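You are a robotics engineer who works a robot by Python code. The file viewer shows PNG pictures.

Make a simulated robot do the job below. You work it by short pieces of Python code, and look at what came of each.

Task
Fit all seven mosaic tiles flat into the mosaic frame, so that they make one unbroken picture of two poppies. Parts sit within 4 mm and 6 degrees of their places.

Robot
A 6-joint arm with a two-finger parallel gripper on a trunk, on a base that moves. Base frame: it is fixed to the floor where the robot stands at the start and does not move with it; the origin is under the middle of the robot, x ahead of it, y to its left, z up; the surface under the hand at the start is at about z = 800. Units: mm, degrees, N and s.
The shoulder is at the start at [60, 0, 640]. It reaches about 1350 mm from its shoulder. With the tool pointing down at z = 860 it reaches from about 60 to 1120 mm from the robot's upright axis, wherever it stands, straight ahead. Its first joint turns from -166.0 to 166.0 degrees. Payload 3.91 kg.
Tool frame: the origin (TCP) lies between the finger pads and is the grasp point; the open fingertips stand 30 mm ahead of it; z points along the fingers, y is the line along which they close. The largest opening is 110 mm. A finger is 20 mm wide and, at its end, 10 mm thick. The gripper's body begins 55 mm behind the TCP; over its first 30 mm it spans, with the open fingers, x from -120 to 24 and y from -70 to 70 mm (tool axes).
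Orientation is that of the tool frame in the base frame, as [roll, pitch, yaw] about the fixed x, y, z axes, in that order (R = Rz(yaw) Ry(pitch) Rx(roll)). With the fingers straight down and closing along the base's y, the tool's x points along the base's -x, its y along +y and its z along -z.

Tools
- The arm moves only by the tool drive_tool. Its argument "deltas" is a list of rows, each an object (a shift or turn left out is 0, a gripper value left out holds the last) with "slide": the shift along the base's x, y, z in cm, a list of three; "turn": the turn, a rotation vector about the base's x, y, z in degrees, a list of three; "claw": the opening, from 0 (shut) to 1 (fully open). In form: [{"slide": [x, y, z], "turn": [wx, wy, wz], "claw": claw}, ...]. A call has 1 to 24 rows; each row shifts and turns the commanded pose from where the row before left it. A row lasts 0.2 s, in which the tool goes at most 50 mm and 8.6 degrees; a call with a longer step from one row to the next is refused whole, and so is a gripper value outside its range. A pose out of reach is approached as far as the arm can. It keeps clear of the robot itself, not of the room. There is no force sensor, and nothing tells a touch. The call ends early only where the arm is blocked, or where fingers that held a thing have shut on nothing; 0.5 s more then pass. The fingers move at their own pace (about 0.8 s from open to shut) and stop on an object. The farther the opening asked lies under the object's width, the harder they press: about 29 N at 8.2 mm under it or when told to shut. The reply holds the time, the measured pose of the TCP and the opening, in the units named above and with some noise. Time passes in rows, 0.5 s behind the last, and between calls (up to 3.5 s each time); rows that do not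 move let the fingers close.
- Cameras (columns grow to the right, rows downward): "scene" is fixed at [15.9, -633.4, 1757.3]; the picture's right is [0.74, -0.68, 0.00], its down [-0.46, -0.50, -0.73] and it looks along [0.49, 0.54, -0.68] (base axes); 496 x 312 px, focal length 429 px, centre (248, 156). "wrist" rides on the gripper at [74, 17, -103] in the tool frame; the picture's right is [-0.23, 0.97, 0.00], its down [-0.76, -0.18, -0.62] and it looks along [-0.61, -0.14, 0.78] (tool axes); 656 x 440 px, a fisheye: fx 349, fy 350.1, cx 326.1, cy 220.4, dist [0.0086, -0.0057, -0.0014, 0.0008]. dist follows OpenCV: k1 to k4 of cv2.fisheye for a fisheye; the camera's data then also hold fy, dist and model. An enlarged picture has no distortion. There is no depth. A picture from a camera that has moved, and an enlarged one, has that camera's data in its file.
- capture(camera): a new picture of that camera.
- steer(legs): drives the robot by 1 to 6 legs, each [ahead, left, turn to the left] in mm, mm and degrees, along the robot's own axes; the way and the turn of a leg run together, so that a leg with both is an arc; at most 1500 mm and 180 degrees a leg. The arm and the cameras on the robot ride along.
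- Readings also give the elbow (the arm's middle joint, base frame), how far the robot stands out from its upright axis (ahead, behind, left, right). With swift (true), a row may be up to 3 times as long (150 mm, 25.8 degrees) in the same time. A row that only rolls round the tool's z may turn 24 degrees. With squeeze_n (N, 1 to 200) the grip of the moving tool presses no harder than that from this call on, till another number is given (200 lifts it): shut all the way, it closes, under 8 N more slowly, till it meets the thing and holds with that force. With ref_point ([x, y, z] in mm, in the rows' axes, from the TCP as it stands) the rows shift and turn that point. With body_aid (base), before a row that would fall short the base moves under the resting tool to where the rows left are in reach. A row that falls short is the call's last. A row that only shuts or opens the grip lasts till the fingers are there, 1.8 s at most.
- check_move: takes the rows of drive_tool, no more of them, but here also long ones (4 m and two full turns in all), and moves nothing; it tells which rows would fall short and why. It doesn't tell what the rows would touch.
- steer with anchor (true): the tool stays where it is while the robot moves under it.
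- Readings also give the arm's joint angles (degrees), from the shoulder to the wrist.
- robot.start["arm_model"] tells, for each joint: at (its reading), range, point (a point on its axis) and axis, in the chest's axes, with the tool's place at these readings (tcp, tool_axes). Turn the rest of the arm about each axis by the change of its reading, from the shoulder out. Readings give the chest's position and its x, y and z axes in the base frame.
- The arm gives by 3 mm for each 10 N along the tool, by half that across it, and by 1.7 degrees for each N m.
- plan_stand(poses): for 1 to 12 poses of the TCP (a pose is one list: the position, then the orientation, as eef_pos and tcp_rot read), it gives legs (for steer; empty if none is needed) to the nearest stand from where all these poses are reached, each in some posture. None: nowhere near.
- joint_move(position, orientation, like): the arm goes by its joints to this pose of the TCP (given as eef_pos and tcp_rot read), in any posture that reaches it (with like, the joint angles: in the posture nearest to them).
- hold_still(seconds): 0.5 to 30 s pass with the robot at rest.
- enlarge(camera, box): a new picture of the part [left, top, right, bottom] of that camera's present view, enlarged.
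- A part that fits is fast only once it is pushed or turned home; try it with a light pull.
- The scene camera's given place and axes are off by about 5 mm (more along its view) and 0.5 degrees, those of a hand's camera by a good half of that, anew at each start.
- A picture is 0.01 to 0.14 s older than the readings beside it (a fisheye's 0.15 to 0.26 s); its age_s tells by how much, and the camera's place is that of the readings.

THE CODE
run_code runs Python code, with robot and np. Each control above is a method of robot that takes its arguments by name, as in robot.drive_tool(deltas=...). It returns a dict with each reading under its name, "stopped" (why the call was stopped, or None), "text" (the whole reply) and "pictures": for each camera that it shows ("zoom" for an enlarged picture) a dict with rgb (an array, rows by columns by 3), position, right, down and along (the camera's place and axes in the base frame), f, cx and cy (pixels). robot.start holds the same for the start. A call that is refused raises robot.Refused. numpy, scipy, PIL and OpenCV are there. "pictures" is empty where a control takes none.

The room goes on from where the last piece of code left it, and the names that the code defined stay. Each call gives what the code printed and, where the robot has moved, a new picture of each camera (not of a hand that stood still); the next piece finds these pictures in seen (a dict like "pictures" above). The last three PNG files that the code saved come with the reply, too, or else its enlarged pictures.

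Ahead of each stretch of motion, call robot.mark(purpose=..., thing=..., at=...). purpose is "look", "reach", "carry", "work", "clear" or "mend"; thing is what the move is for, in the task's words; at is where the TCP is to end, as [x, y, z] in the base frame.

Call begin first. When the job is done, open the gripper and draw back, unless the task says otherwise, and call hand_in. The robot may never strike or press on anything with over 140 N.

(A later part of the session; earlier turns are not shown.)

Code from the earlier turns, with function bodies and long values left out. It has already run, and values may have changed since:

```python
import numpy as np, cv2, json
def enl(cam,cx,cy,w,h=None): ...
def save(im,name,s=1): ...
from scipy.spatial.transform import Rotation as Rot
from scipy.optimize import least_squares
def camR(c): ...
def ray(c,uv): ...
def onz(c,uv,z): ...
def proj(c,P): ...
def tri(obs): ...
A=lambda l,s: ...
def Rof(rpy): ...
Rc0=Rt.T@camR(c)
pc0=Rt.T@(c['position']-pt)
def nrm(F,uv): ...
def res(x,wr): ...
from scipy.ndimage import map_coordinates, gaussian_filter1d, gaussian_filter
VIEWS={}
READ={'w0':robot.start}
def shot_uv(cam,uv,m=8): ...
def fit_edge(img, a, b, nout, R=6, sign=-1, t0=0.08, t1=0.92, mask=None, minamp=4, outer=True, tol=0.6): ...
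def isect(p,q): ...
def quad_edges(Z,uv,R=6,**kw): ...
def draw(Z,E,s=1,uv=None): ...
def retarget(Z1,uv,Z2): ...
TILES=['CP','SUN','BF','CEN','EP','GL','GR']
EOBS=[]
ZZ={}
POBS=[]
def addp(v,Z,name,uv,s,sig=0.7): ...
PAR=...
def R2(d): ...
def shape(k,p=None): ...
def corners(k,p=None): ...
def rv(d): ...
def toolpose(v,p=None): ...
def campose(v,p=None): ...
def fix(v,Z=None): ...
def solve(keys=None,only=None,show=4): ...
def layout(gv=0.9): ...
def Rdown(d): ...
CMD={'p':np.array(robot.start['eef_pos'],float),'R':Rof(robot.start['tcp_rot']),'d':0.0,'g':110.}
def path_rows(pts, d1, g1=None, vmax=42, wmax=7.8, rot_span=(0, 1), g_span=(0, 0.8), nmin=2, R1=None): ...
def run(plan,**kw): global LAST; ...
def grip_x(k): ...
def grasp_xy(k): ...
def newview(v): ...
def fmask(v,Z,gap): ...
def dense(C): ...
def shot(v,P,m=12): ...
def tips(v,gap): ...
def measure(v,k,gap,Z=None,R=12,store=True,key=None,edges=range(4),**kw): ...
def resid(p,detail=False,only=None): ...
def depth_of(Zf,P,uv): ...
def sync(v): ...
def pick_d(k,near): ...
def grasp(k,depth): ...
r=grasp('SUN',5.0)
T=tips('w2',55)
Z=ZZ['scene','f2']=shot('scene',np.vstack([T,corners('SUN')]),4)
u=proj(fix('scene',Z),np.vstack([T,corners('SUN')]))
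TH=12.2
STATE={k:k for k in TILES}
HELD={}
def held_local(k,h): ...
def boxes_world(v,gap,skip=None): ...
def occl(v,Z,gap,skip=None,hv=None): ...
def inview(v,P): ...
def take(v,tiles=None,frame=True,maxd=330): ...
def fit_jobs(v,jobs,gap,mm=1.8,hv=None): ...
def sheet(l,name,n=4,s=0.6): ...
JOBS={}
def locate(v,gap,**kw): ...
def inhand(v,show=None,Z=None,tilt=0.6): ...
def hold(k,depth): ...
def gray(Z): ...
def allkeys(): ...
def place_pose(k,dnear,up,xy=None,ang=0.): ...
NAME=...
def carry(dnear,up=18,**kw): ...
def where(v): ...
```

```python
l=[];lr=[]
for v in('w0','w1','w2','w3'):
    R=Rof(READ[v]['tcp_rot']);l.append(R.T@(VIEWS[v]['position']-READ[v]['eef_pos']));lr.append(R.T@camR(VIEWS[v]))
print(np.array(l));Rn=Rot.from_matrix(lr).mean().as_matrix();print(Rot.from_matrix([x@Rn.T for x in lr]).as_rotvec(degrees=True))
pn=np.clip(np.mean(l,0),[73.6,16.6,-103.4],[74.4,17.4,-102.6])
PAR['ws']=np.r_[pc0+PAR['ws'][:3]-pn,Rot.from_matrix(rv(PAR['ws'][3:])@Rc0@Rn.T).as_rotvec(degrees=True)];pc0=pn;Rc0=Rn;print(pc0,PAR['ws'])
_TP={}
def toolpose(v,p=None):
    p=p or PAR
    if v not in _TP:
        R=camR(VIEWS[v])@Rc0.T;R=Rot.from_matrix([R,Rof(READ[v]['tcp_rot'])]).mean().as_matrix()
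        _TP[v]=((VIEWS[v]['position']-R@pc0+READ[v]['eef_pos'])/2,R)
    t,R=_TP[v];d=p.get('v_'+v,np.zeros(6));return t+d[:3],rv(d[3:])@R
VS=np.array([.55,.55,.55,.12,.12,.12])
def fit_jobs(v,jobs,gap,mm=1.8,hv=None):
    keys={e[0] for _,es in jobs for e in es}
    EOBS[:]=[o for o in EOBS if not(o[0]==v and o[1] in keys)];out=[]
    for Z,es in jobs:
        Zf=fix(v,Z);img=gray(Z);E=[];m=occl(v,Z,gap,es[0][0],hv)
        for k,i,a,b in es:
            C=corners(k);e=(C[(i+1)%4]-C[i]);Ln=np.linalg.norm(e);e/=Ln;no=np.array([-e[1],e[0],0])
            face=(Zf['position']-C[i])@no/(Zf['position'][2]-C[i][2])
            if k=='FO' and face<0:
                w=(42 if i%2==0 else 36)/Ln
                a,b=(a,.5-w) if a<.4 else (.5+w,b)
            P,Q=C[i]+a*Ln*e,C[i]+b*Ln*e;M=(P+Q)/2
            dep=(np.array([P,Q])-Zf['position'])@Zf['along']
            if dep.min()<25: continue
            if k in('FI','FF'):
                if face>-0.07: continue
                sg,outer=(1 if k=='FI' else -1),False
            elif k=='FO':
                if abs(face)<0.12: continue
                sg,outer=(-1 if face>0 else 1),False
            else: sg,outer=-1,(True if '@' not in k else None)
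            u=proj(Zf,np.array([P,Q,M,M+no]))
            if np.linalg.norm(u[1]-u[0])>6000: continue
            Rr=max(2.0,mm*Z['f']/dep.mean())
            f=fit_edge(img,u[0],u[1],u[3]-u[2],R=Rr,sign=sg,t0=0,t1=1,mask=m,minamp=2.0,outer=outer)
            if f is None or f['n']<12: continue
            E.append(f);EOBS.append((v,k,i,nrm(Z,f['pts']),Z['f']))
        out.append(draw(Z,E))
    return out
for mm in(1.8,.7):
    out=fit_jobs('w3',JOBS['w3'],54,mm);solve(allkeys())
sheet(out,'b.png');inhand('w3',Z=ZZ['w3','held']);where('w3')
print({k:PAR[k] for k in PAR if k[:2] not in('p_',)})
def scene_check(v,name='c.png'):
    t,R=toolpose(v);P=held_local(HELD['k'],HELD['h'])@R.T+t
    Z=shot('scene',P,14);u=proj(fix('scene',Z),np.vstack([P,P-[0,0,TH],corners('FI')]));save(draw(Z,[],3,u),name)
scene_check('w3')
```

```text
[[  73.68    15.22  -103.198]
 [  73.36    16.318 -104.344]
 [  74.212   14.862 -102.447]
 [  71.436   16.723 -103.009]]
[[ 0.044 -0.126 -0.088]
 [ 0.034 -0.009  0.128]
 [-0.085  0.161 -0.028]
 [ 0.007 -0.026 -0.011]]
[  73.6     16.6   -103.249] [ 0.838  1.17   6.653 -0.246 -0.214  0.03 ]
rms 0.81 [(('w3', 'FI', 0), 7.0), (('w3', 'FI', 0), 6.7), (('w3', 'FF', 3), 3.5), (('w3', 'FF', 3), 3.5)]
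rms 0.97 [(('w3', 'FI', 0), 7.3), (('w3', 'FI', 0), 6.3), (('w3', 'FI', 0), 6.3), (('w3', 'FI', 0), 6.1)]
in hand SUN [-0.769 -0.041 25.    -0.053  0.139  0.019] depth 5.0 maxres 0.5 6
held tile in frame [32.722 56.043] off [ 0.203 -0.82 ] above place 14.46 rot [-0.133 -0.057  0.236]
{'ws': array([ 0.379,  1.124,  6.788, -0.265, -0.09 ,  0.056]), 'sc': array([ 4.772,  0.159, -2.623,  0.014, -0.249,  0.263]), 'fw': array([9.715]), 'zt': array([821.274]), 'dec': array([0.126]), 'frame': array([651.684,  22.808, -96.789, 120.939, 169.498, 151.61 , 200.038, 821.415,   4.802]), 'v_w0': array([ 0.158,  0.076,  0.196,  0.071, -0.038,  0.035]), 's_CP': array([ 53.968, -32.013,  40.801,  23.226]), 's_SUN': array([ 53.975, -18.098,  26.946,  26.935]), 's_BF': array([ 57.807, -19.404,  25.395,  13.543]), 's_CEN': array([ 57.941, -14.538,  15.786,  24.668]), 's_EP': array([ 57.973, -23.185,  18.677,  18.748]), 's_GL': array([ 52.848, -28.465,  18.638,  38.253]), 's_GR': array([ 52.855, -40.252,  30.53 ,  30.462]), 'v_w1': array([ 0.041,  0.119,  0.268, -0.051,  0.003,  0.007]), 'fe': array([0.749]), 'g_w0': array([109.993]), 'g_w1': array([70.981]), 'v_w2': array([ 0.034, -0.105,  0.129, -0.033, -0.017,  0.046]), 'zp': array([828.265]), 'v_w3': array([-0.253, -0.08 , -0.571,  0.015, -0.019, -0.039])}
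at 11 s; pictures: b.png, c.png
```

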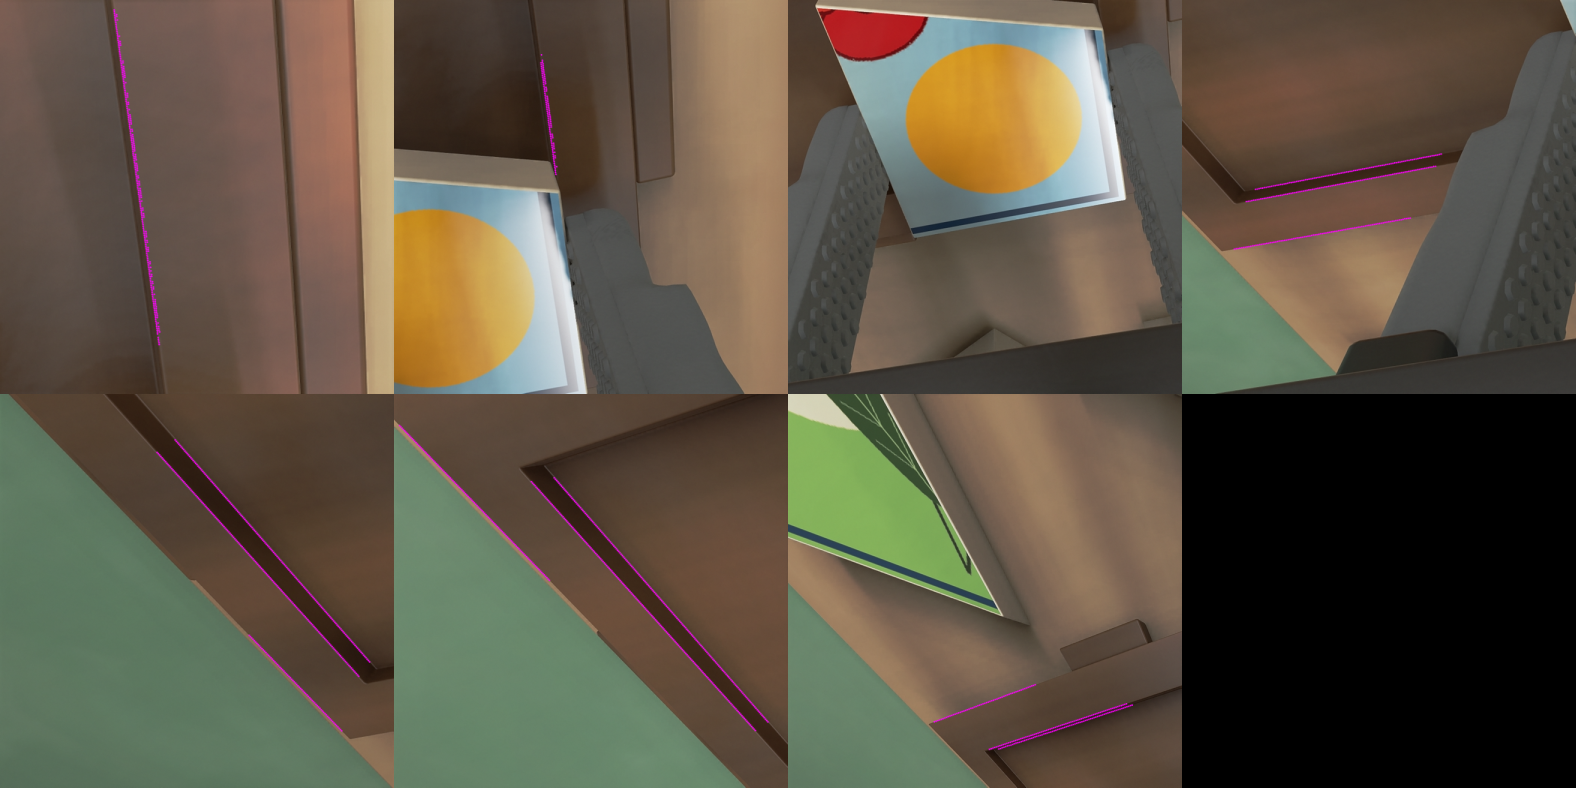

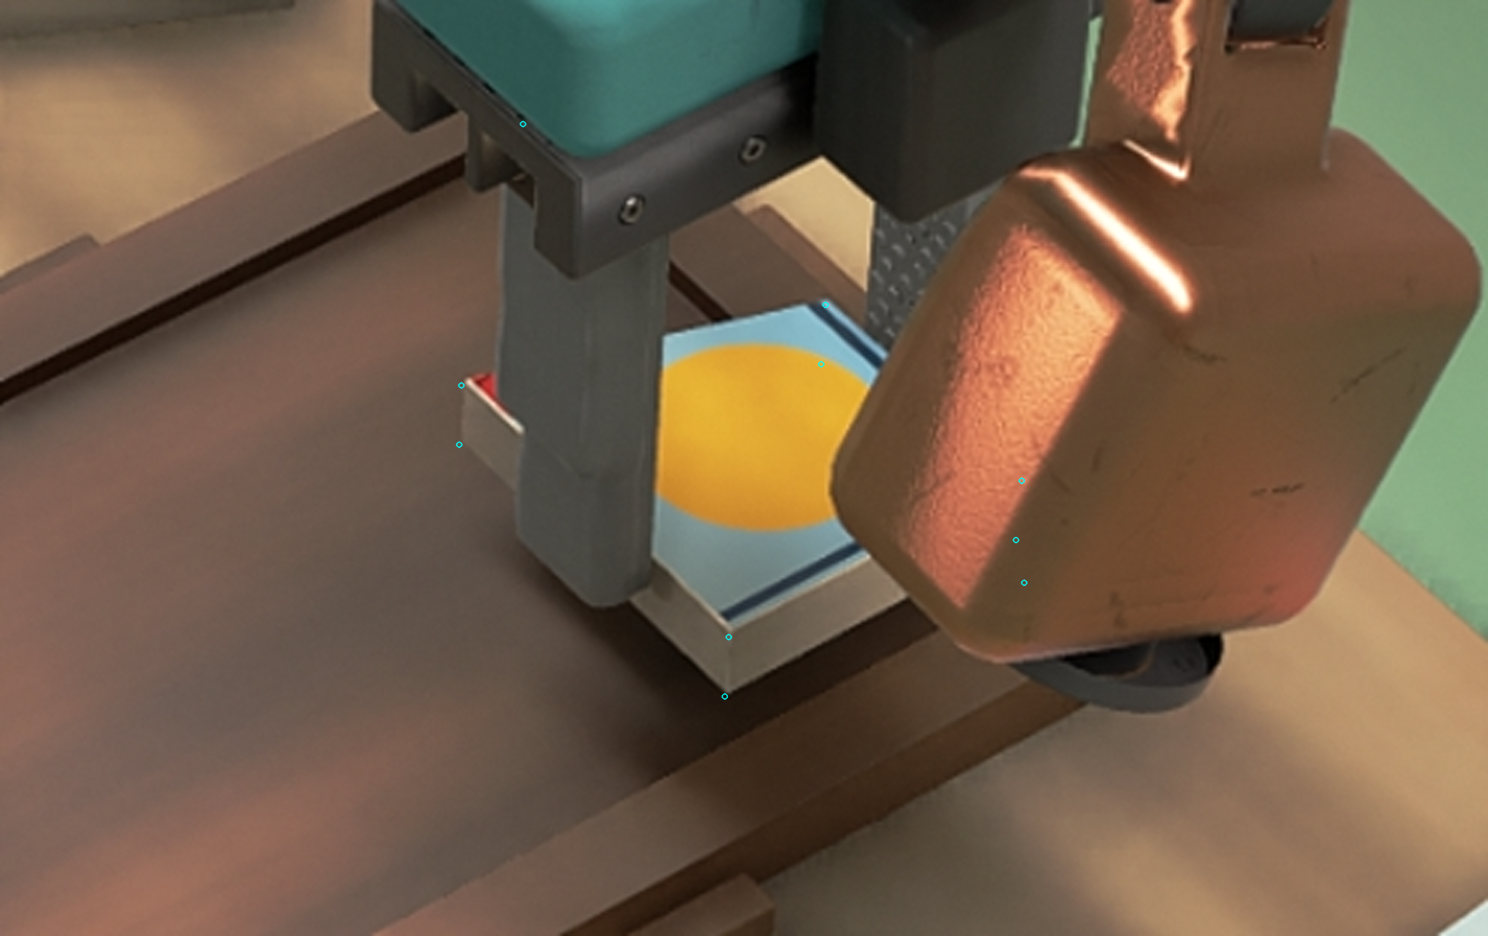

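```python
def showres(v):
    r,lab=resid(PAR,True);print([(l[1],l[2],round(float(x),1)) for l,x in zip(lab,r) if l[0]==v])
showres('w3');showres('w2');showres('scene')
def overlay(v,Z,keys,s=1,gain=1.0):
    im=np.clip(cv2.resize(Z['rgb'],None,fx=s,fy=s,interpolation=cv2.INTER_CUBIC)*gain,0,255).astype(np.uint8);Zf=fix(v,Z)
    for k,col in zip(keys,[(0,255,255),(255,255,0),(0,255,0)]+[(255,0,255)]*9):
        C=corners(k)
        for t in np.linspace(0,1,40):
            P=C+t*(np.roll(C,-1,0)-C)
            for p,dp in zip(proj(Zf,P),(P-Zf['position'])@Zf['along']):
                if dp>5 and abs(p).max()<2000: cv2.circle(im,(int((p[0]*s-.5)*16),int((p[1]*s-.5)*16)),16,col,-1,cv2.LINE_AA,4)
    return im
sheet([overlay('w3',JOBS['w3'][i][0],['FI','FF','FO'],1,1.6) for i in(0,1,3,4,5,6)],'a.png',3,1)
```

```text
[('FI', 0, 7.3), ('FI', 0, 6.3), ('FF', 0, -0.3), ('FF', 0, -0.8), ('FI', 0, 6.3), ('FI', 0, 6.1), ('FF', 0, -1.8), ('FF', 0, -1.7), ('FI', 1, 0.1), ('FI', 1, 0.1), ('FF', 1, 0.1), ('FF', 1, 0.1), ('FO', 1, 0.1), ('FO', 1, 0.2), ('FI', 2, 0.1), ('FI', 2, -0.1), ('FF', 2, -0.3), ('FF', 2, -0.1), ('FO', 2, -0.1), ('FO', 2, -0.1), ('FI', 2, 0.2), ('FI', 2, -0.0), ('FF', 2, -0.5), ('FF', 2, -0.2), ('FO', 2, 0.1), ('FO', 2, 0.1), ('FI', 3, -1.1), ('FI', 3, -1.9), ('FF', 3, 3.5), ('FF', 3, 3.3), ('FO', 3, 0.6), ('FO', 3, 0.1)]
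[('CEN', 1, 0.3), ('CEN', 1, 0.3), ('CEN', 2, 0.2), ('CEN', 2, -0.0), ('GL', 0, 0.0), ('GL', 0, 0.8), ('GL', 1, -0.1), ('GL', 1, 0.3), ('GL', 2, 0.5), ('GL', 2, 0.5), ('GL', 3, 0.0), ('GL', 3, -0.1), ('FI', 0, 0.0), ('FI', 0, 0.2), ('FF', 0, 0.1), ('FF', 0, 0.2), ('FI', 0, 0.0), ('FI', 0, 0.1), ('FF', 0, 0.2), ('FF', 0, 0.3), ('FO', 0, -0.4), ('FO', 0, -0.3), ('FO', 3, 0.4), ('FO', 3, 0.7), ('FO', 3, -0.1), ('FO', 3, 0.0)]
[('CP', 0, 0.3), ('CP', 0, -0.1), ('CP', 1, 0.1), ('CP', 1, -0.1), ('CP', 2, -0.1), ('CP', 2, 0.2), ('CP', 3, 0.0), ('CP', 3, 0.0), ('SUN', 0, 0.3), ('SUN', 0, 0.3), ('SUN', 1, 0.2), ('SUN', 1, 0.2), ('SUN', 2, -0.3), ('SUN', 2, -0.5), ('SUN', 3, -0.6), ('SUN', 3, 0.2), ('BF', 0, -0.2), ('BF', 0, -0.4), ('BF', 1, 0.1), ('BF', 1, 0.0), ('BF', 2, -0.1), ('BF', 2, 0.1), ('BF', 3, 0.4), ('BF', 3, 0.3), ('CEN', 0, -0.6), ('CEN', 0, 1.2), ('CEN', 1, -0.4), ('CEN', 1, -0.4), ('CEN', 2, -0.4), ('CEN', 2, -0.1), ('CEN', 3, -0.2), ('CEN', 3, 0.0), ('EP', 0, 0.1), ('EP', 0, 0.0), ('EP', 1, -0.1), ('EP', 1, -0.3), ('EP', 2, 0.2), ('EP', 2, 0.3), ('EP', 3, 0.1), ('EP', 3, -0.1), ('GL', 0, -0.6), ('GL', 0, -0.7), ('GL', 1, -1.6), ('GL', 1, 0.0), ('GL', 2, 0.2), ('GL', 2, -0.1), ('GL', 3, -0.8), ('GL', 3, -0.1), ('GR', 0, -0.1), ('GR', 0, -0.1), ('GR', 1, 0.0), ('GR', 1, -0.5), ('GR', 2, -0.2), ('GR', 2, -0.1), ('GR', 3, -0.1), ('GR', 3, -0.3), ('FI', 0, 0.3), ('FI', 0, 0.1), ('FF', 0, 0.4), ('FF', 0, -0.1), ('FO', 0, 0.1), ('FO', 0, -0.7), ('FI', 0, 0.2), ('FI', 0, -0.1), ('FF', 0, 0.2), ('FF', 0, -0.1), ('FO', 0, -0.8), ('FO', 0, -0.6), ('FO', 1, -0.6), ('FO', 1, -0.7), ('FO', 1, -0.4), ('FO', 1, -0.6), ('FO', 2, 0.1), ('FO', 2, -0.1), ('FO', 2, 0.3), ('FO', 2, 0.3), ('FI', 3, -0.2), ('FI', 3, 0.2), ('FF', 3, -0.2), ('FF', 3, -0.1), ('FO', 3, -0.4), ('FO', 3, -0.2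), ('FI', 3, -0.2), ('FI', 3, -0.1), ('FF', 3, -0.4), ('FF', 3, -0.3), ('FO', 3, -0.4), ('FO', 3, -0.1), ('FO', 0, 0.9), ('FO', 0, -0.6), ('FO', 1, 1.2), ('FO', 1, -1.3), ('FO', 2, -0.5), ('FO', 2, -0.2), ('FO', 3, -0.1), ('FO', 3, -1.3), ('FI', 0, 0.1), ('FI', 0, -0.5), ('FI', 1, 0.8), ('FI', 1, -0.5), ('FI', 3, -0.8), ('FI', 3, -0.7)]
at 11 s; pictures: a.png
```

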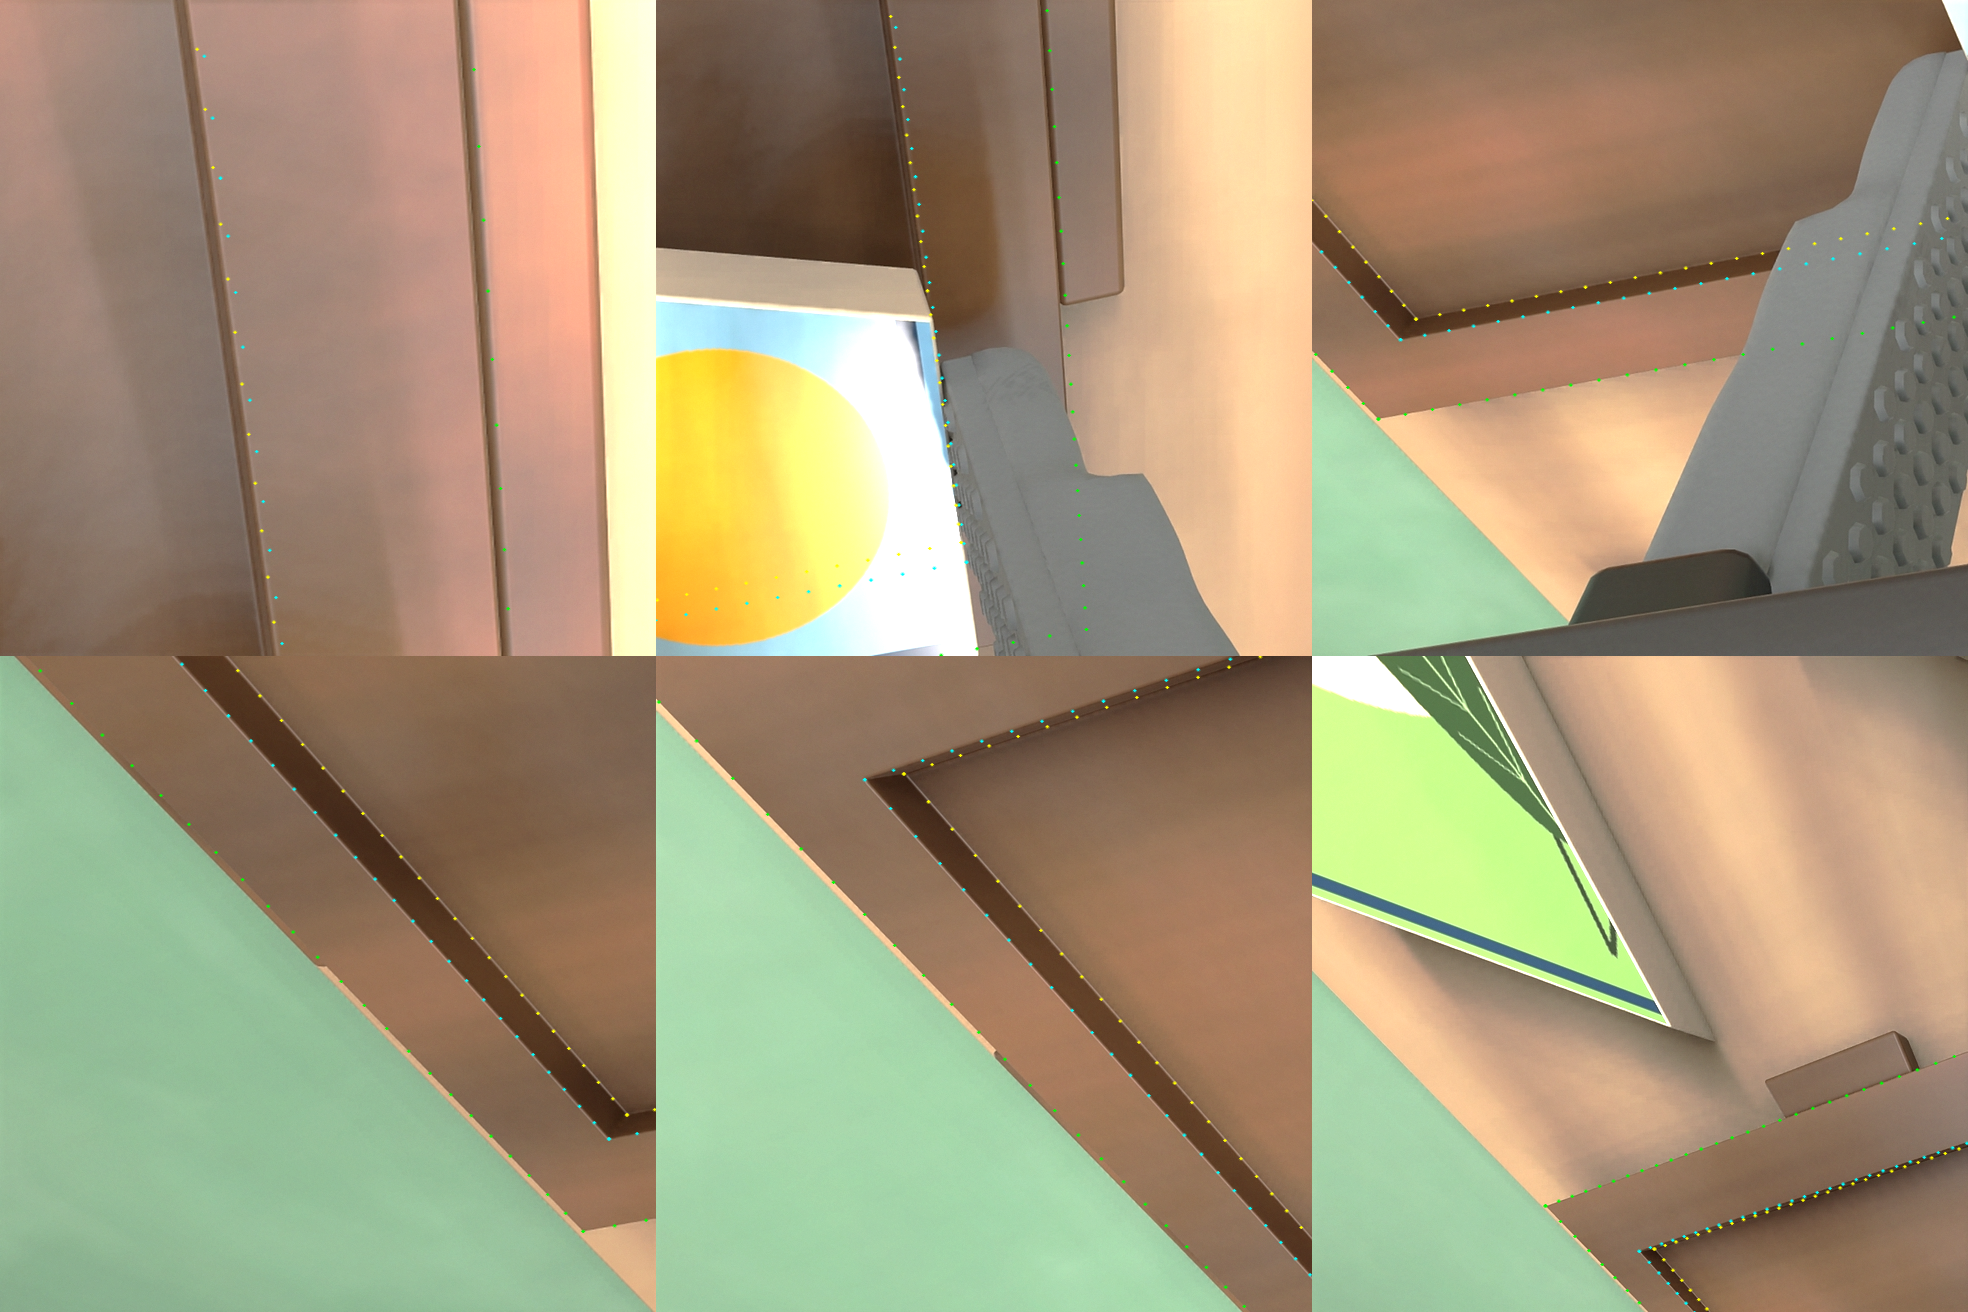

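```python
def drop(v,*ke): EOBS[:]=[o for o in EOBS if not(o[0]==v and (o[1],o[2]) in ke)]
drop('w3',('FF',0),('FF',3),('FI',3));solve(allkeys())
fit_jobs('w3',JOBS['w3'],54,0.7);drop('w3',('FF',3),('FI',3));solve(allkeys());showres('w3')
PAR['zp']=np.array([PAR['frame'][7]-PAR['frame'][8]+12.0])
inhand('w3',Z=ZZ['w3','held']);where('w3')
print({k:PAR[k] for k in PAR if k[:2] not in('p_',)})
scene_check('w3')
sheet([overlay('w3',JOBS['w3'][i][0],['FI','FF','FO'],1,1.6) for i in(0,1,6)],'a.png',3,1)
```

```text
rms 0.43 [(('w0', 'FO', 2, 'pt'), -2.3), (('w0', 'FO', 3, 'pt'), -1.9), (('w0', 'FI', 3, 'pt'), -1.8), (('scene', 'GL', 1), -1.7)]
rms 0.43 [(('w0', 'FO', 2, 'pt'), -2.3), (('w0', 'FO', 3, 'pt'), -1.9), (('w0', 'FI', 3, 'pt'), -1.8), (('scene', 'GL', 1), -1.7)]
[('FI', 0, -0.1), ('FI', 0, -0.2), ('FI', 0, 0.1), ('FI', 0, 0.4), ('FI', 1, -0.1), ('FI', 1, -0.2), ('FF', 1, 0.0), ('FF', 1, -0.2), ('FO', 1, 0.0), ('FO', 1, -0.1), ('FI', 2, 0.3), ('FI', 2, 0.0), ('FF', 2, -0.1), ('FF', 2, 0.0), ('FO', 2, 0.1), ('FO', 2, 0.1), ('FI', 2, 0.2), ('FI', 2, -0.0), ('FF', 2, -0.3), ('FF', 2, -0.1), ('FO', 2, 0.1), ('FO', 2, 0.1), ('FO', 3, 0.1), ('FO', 3, -0.5)]
in hand SUN [-0.761 -0.032 24.999 -0.047  0.136  0.036] depth 5.0 maxres 0.5 6
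held tile in frame [32.597 56.46 ] off [ 0.06  -0.293] above place 14.32 rot [-0.141 -0.077  0.253]
{'ws': array([ 0.324,  1.207,  6.788, -0.243, -0.072,  0.079]), 'sc': array([ 4.954, -0.381, -3.238,  0.055, -0.234,  0.263]), 'fw': array([9.712]), 'zt': array([821.216]), 'dec': array([0.137]), 'frame': array([651.459,  22.724, -96.809, 121.054, 169.274, 151.805, 199.897, 821.381,   4.8  ]), 'v_w0': array([ 0.18 ,  0.159,  0.191,  0.083, -0.029,  0.029]), 's_CP': array([ 53.97 , -32.02 ,  40.775,  23.236]), 's_SUN': array([ 53.966, -18.087,  26.928,  26.923]), 's_BF': array([ 57.801, -19.416,  25.387,  13.553]), 's_CEN': array([ 57.923, -14.527,  15.793,  24.653]), 's_EP': array([ 57.97 , -23.159,  18.674,  18.724]), 's_GL': array([ 52.858, -28.464,  18.627,  38.256]), 's_GR': array([ 52.853, -40.264,  30.513,  30.474]), 'v_w1': array([-0.051,  0.107,  0.183, -0.056,  0.016, -0.02 ]), 'fe': array([0.746]), 'g_w0': array([109.993]), 'g_w1': array([70.988]), 'v_w2': array([-0.083, -0.15 ,  0.047, -0.023, -0.013,  0.029]), 'zp': array([828.581]), 'v_w3': array([-0.071, -0.107, -0.397, -0.002, -0.015, -0.025])}
at 11 s; pictures: c.png, a.png
```

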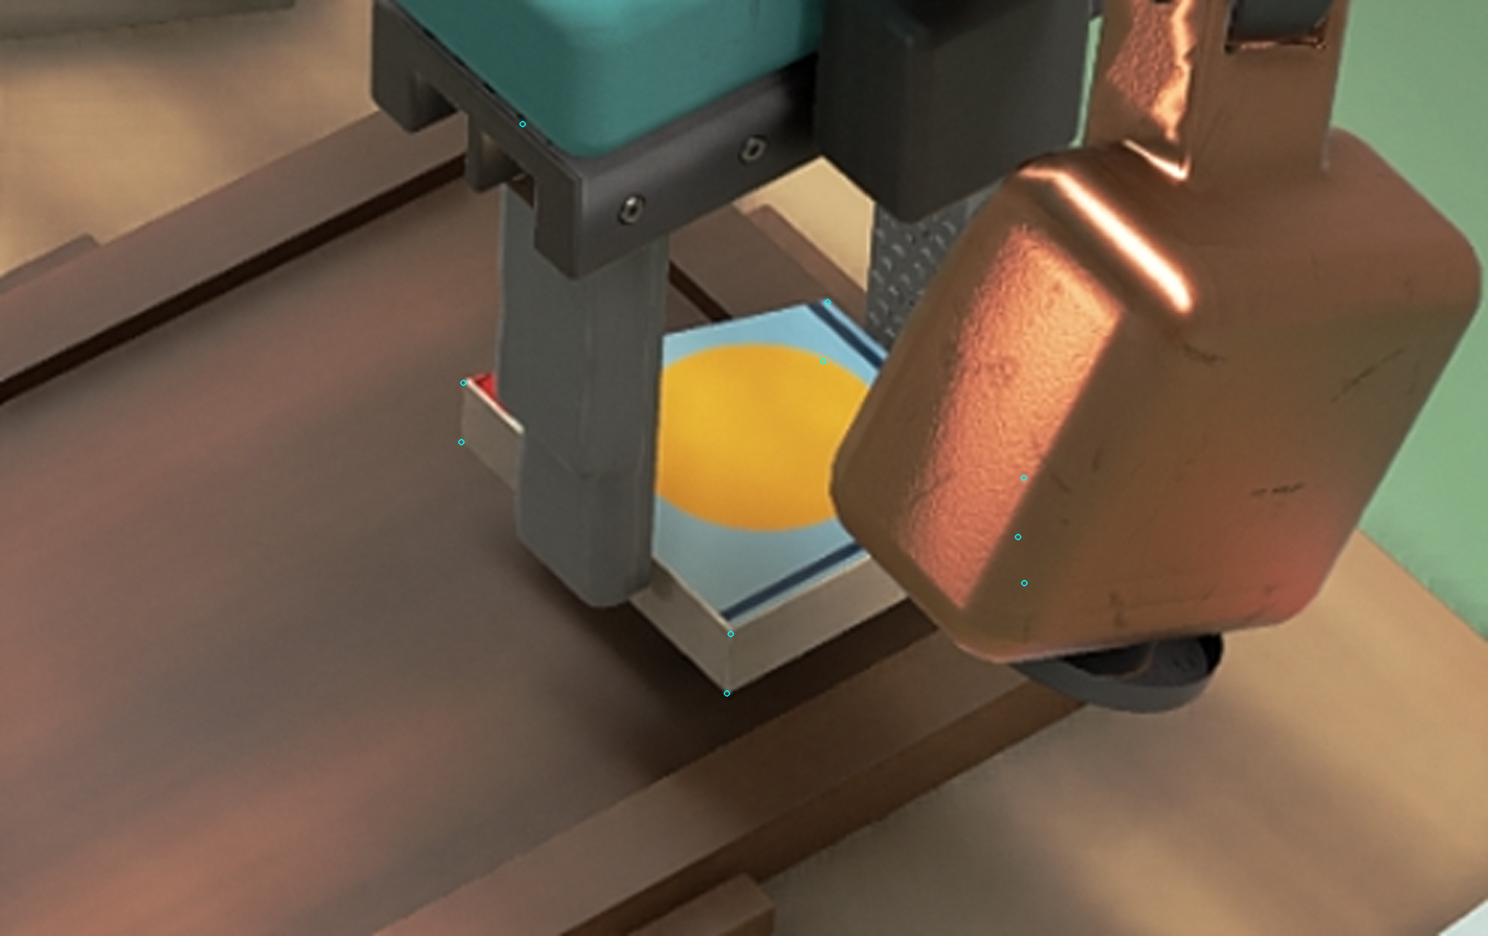

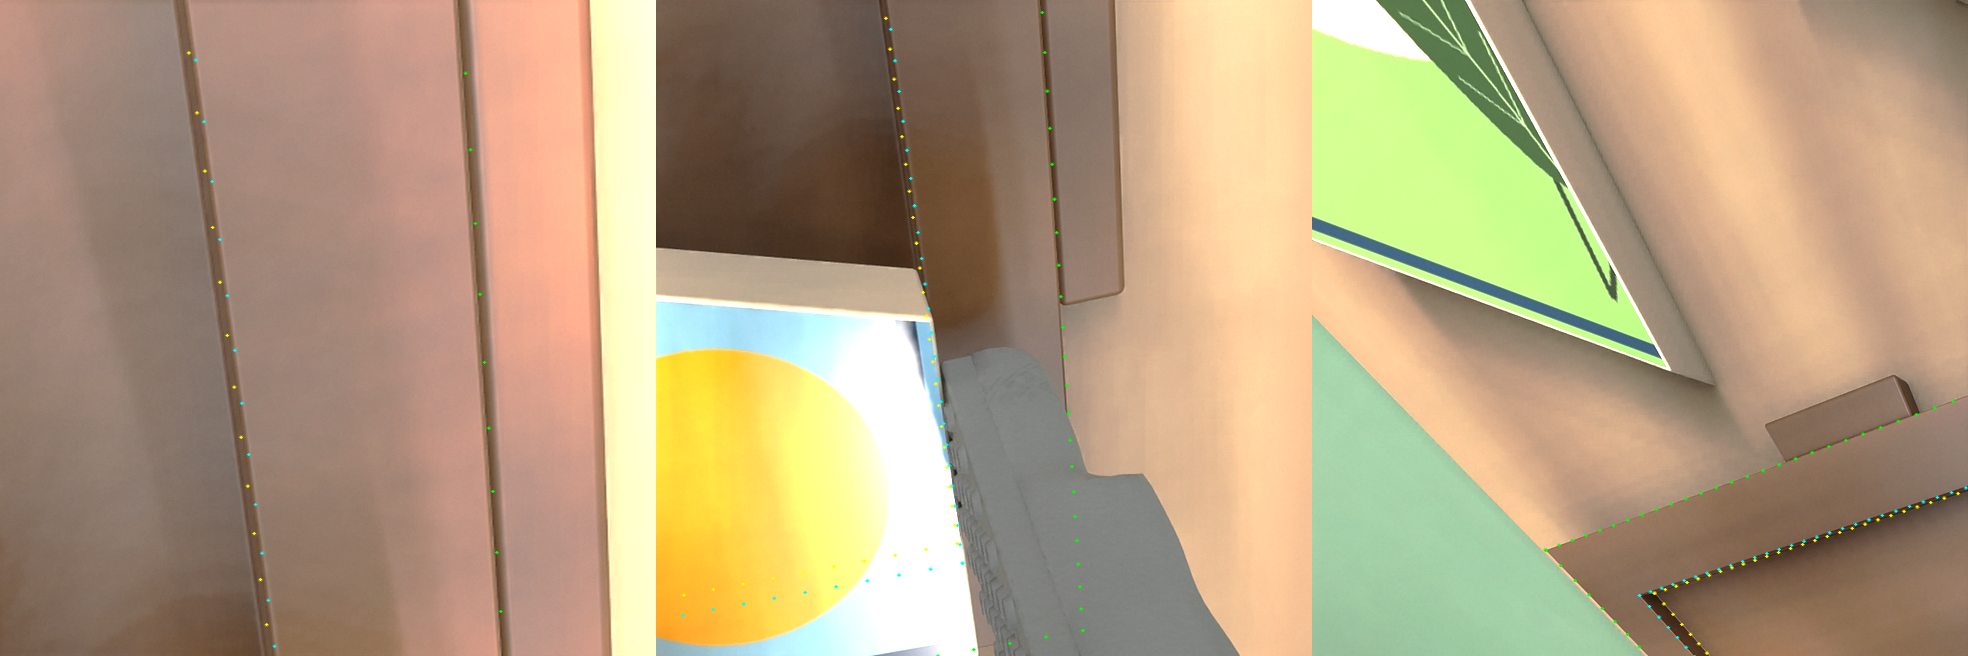

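```python
Z=JOBS['w3'][0][0];a=np.clip(cv2.resize(Z['rgb'][100:200,160:260],None,fx=6,fy=6,interpolation=cv2.INTER_CUBIC)*1.8,0,255).astype(np.uint8)
Z2=shot('w3',corners('FI')[3:4],10);u=proj(fix('w3',Z2),corners('FI')[3]).astype(int);o=overlay('w3',Z2,['FI','FF'],2,2.2);b=o[356:956,356:956]
Z3=shot('w3',corners('FI')[2:3],10);o=overlay('w3',Z3,['FI','FF'],2,2.2);c_=o[356:956,356:956]
save(np.hstack([a,b,c_]),'a.png')
f=PAR['frame'];ys=np.arange(-2,1,.1);xs=np.linspace(-35,-10,60)
P=np.array([[np.r_[f[:2]+R2(f[2])@[x,f[4]/2+y],f[7]] for y in ys] for x in xs]);u=proj(fix('w3',Z),P)
print([(round(float(y),1),int(x)) for y,x in zip(ys,map_coordinates(gray(Z),[u[...,1]-.5,u[...,0]-.5],order=1).mean(0))])
t,_=campose('w3');print('cam in frame',R2(-f[2])@(t[:2]-f[:2]),t[2]-f[7])
```

```text
[(-2.0, 91), (-1.9, 91), (-1.8, 91), (-1.7, 91), (-1.6, 91), (-1.5, 91), (-1.4, 91), (-1.3, 91), (-1.2, 91), (-1.1, 91), (-1.0, 92), (-0.9, 94), (-0.8, 82), (-0.7, 69), (-0.6, 64), (-0.5, 68), (-0.4, 68), (-0.3, 68), (-0.2, 67), (-0.1, 76), (0.0, 89), (0.1, 104), (0.2, 102), (0.3, 100), (0.4, 100), (0.5, 100), (0.6, 100), (0.7, 100), (0.8, 100), (0.9, 100)]
cam in frame [-42.63   74.317] 142.64171209676715
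at 11 s; pictures: a.png
```

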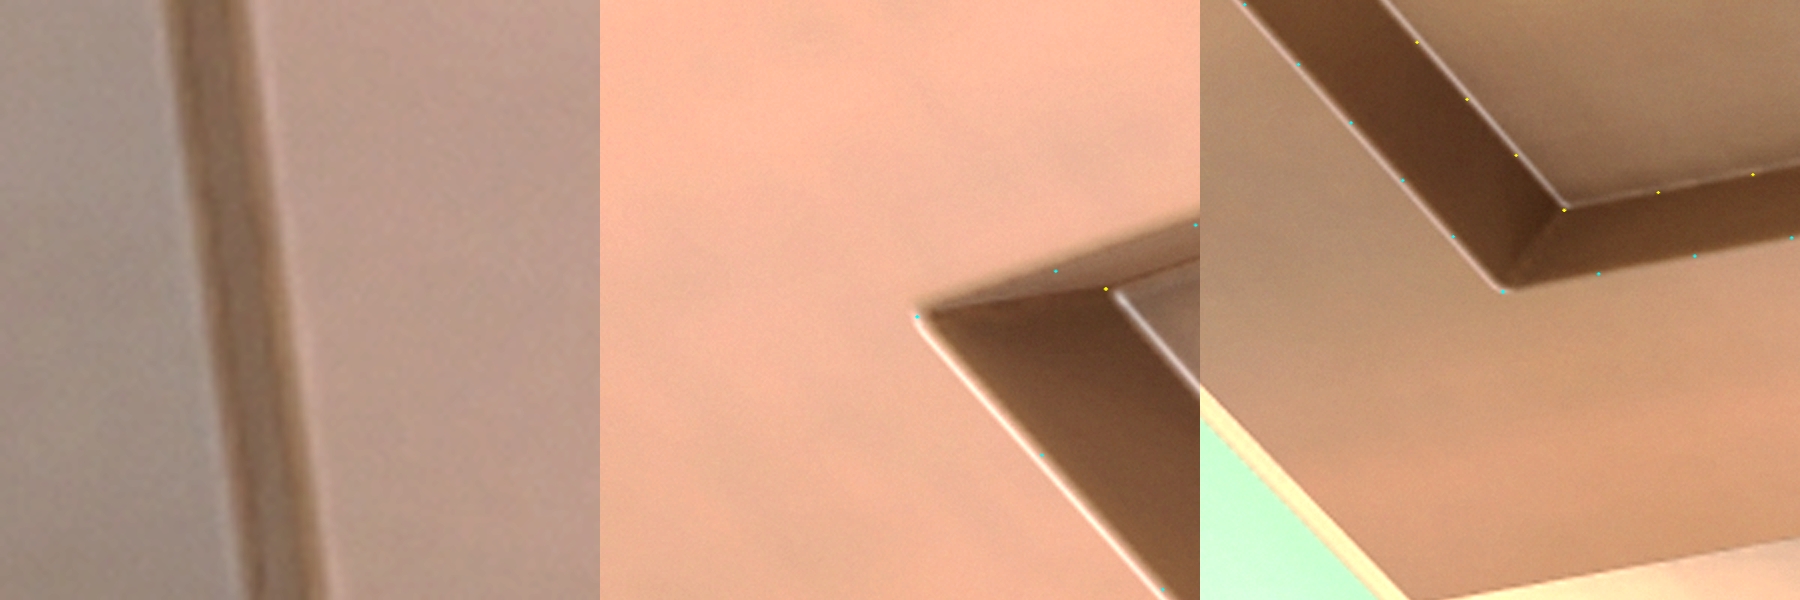

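```python
def lower(v,up,dxy=(0,0),ang=0.,n=5):
    sync(v);k=HELD['k'];p,d=place_pose(k,CMD['d'],up,layout()[k]+dxy,ang)
    mid=np.r_[p[:2],CMD['p'][2]-0.25*(CMD['p'][2]-p[2])];mid2=np.r_[p[:2],CMD['p'][2]-0.65*(CMD['p'][2]-p[2])]
    return run(path_rows([mid,mid2,p],d,rot_span=(0,.45),nmin=n))
lower('w3',0.2,(0.05,-0.25))
newview('w4');inhand('w4','a.png');sheet(locate('w4',54),'b.png');showres('w4');where('w4');scene_check('w4')
```

```text
est-cmd [ 0.538 -0.407  0.576] [-0.19   0.212  0.378]
cmd [703.821 -15.58  853.781] -96.77 | read [704.3, -15.1, 855.2] [-180.0, -0.1, 82.9] gap 53.4 t 12.0
tool from cam [704.706 -14.97  854.616] [-179.981   -0.097   82.976]
in hand SUN [-0.8   -0.052 25.055 -0.013  0.13   0.053] depth 4.95 maxres 1.5 6
rms 0.97 [(('w4', 'FF', 3), 3.6), (('w4', 'FF', 3), 2.9), (('w4', 'FI', 3), -1.6)]
rms 0.97 [(('w4', 'FF', 3), 3.5), (('w4', 'FF', 3), 2.9), (('w4', 'FI', 3), -1.6)]
w4 edges 15 tool [704.423 -15.093 856.435] [-179.983   -0.248   82.926] corr [-0.283 -0.124  1.819  0.149 -0.021 -0.05 ]
[('FI', 0, -0.4), ('FI', 0, -0.1), ('FI', 0, 0.2), ('FI', 0, 0.7), ('FO', 1, 0.4), ('FO', 1, 0.8), ('FI', 1, -0.3), ('FI', 1, -0.3), ('FF', 1, -0.2), ('FF', 1, -0.3), ('FO', 1, 0.1), ('FO', 1, -0.0), ('FI', 2, 0.3), ('FI', 2, 0.2), ('FF', 2, -0.4), ('FF', 2, -0.1), ('FO', 2, -0.2), ('FO', 2, -0.1), ('FI', 2, 0.1), ('FI', 2, -0.1), ('FF', 2, -0.2), ('FF', 2, 0.3), ('FO', 2, 0.1), ('FO', 2, 0.2), ('FI', 3, -1.6), ('FI', 3, -1.4), ('FF', 3, 2.9), ('FF', 3, 3.5), ('FO', 3, -0.1), ('FO', 3, 0.2)]
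held tile in frame [31.963 57.011] off [-0.574  0.258] above place 2.8 rot [-0.003  0.378 -0.318]
at 12 s; pictures: scene, wrist, a.png, b.png, c.png
```

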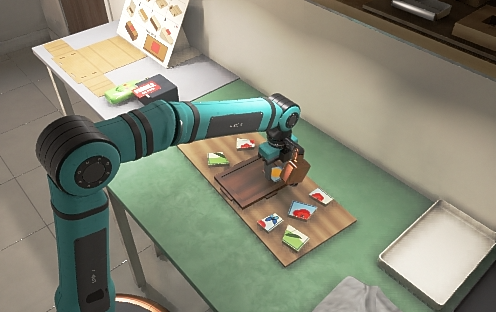

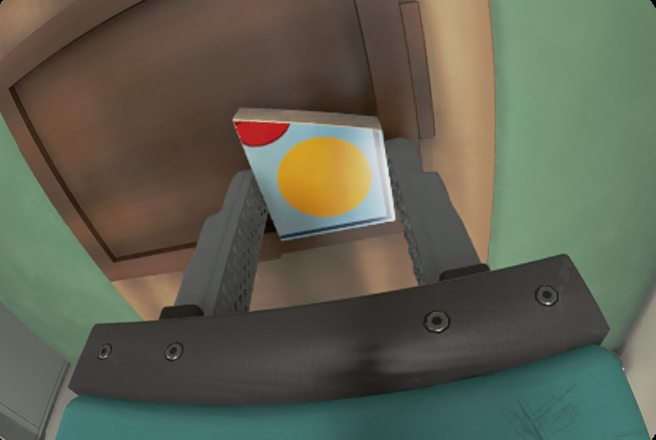

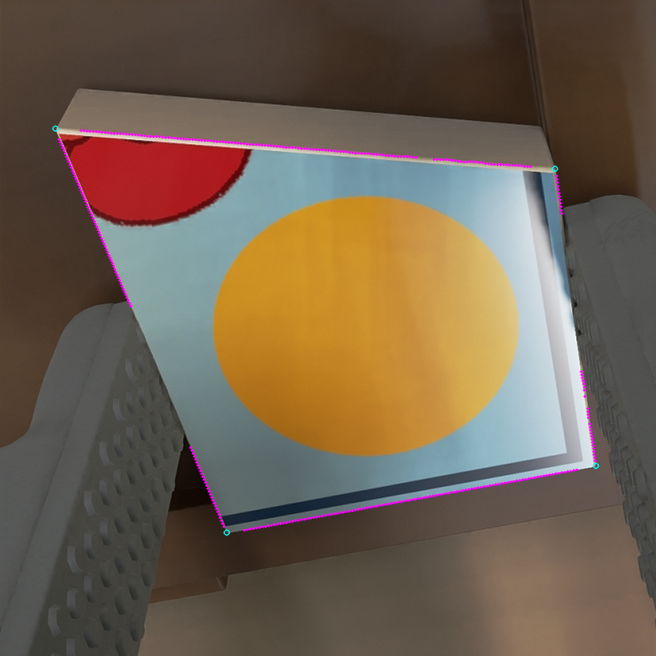

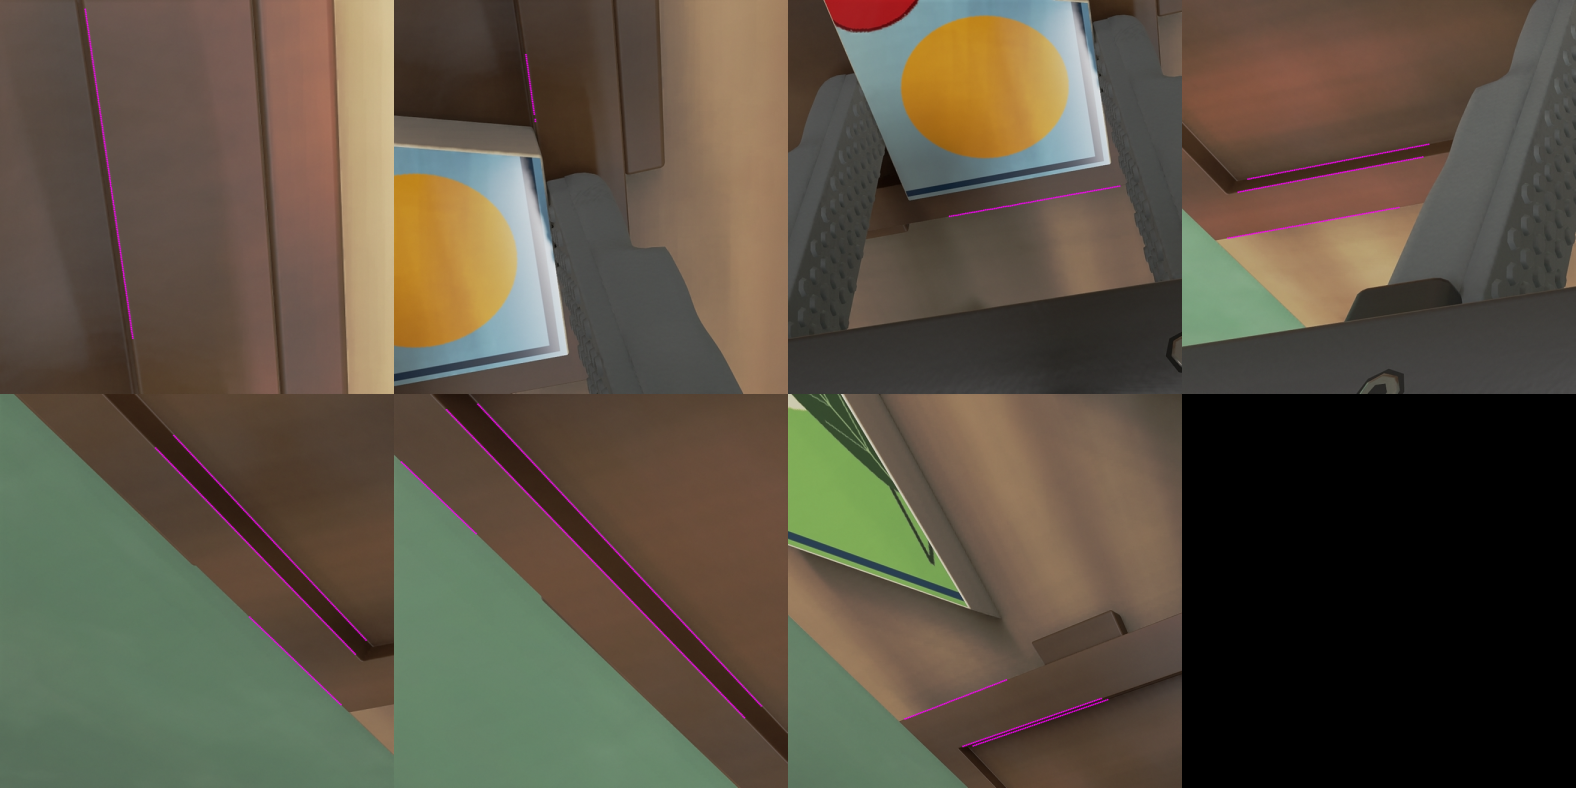

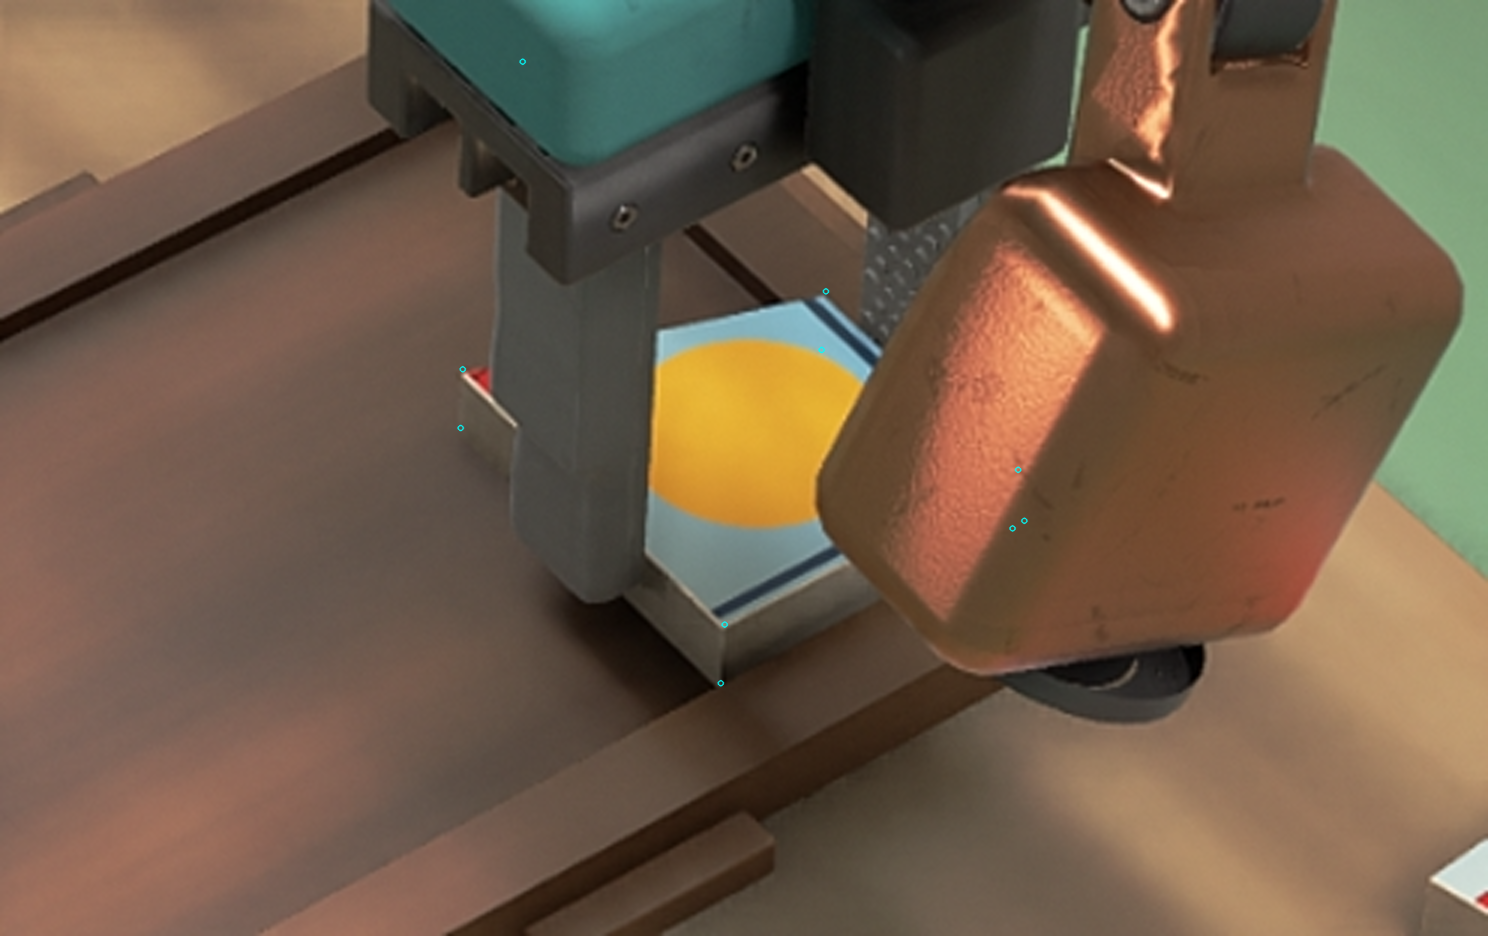

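```python
def forget(v):
    EOBS[:]=[o for o in EOBS if o[0]!=v];PAR.pop('v_'+v,None);_TP.pop(v,None)
newview('w4b');locate('w4b',54);where('w4b');print(VIEWS['w4b']['age_s']);forget('w4b')
def rest(s=0.5):
    global LAST
    LAST=robot.hold_still(seconds=s);print('rest',LAST['eef_pos'],LAST['tcp_rot'],LAST['finger_gap'],LAST['time'],LAST['joint angles'])
print(LAST['joint angles'])
rest();newview('w5');locate('w5',54);where('w5');scene_check('w5')
```

```text
tool from cam [704.706 -14.97  854.616] [-179.981   -0.097   82.976]
rms 0.97 [(('w4b', 'FF', 3), 3.6), (('w4b', 'FF', 3), 2.9), (('w4b', 'FI', 3), -1.6)]
rms 0.97 [(('w4b', 'FF', 3), 3.5), (('w4b', 'FF', 3), 3.0), (('w4b', 'FI', 3), -1.6)]
w4b edges 15 tool [704.423 -15.093 856.436] [-179.984   -0.248   82.926] corr [-0.283 -0.124  1.82   0.149 -0.021 -0.05 ]
held tile in frame [31.963 57.011] off [-0.574  0.258] above place 2.8 rot [-0.003  0.378 -0.318]
0.23
[1.3, 6.7, 0.0, 105.1, 0.2, 67.9, 95.7]
rest [704.2, -15.0, 855.2] [-180.0, -0.1, 83.0] 53.4 12.5 [1.3, 6.8, 0.0, 105.1, 0.1, 67.9, 95.7]
tool from cam [704.685 -14.87  854.543] [-179.978   -0.055   83.034]
rms 0.95 [(('w5', 'FF', 3), 3.3), (('w5', 'FF', 3), 2.9), (('w5', 'FI', 3), -1.8)]
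rms 2.03 [(('w5', 'FF', 0), 6.2), (('w5', 'FF', 0), 5.3), (('w5', 'FF', 0), 4.9)]
w5 edges 17 tool [704.68  -14.363 853.979] [179.984  -0.073  82.967] corr [-0.005  0.507 -0.564  0.014 -0.04  -0.067]
held tile in frame [31.284 57.194] off [-1.253  0.441] above place 0.34 rot [ 0.029  0.203 -0.277]
at 13 s; pictures: scene, wrist, c.png
```

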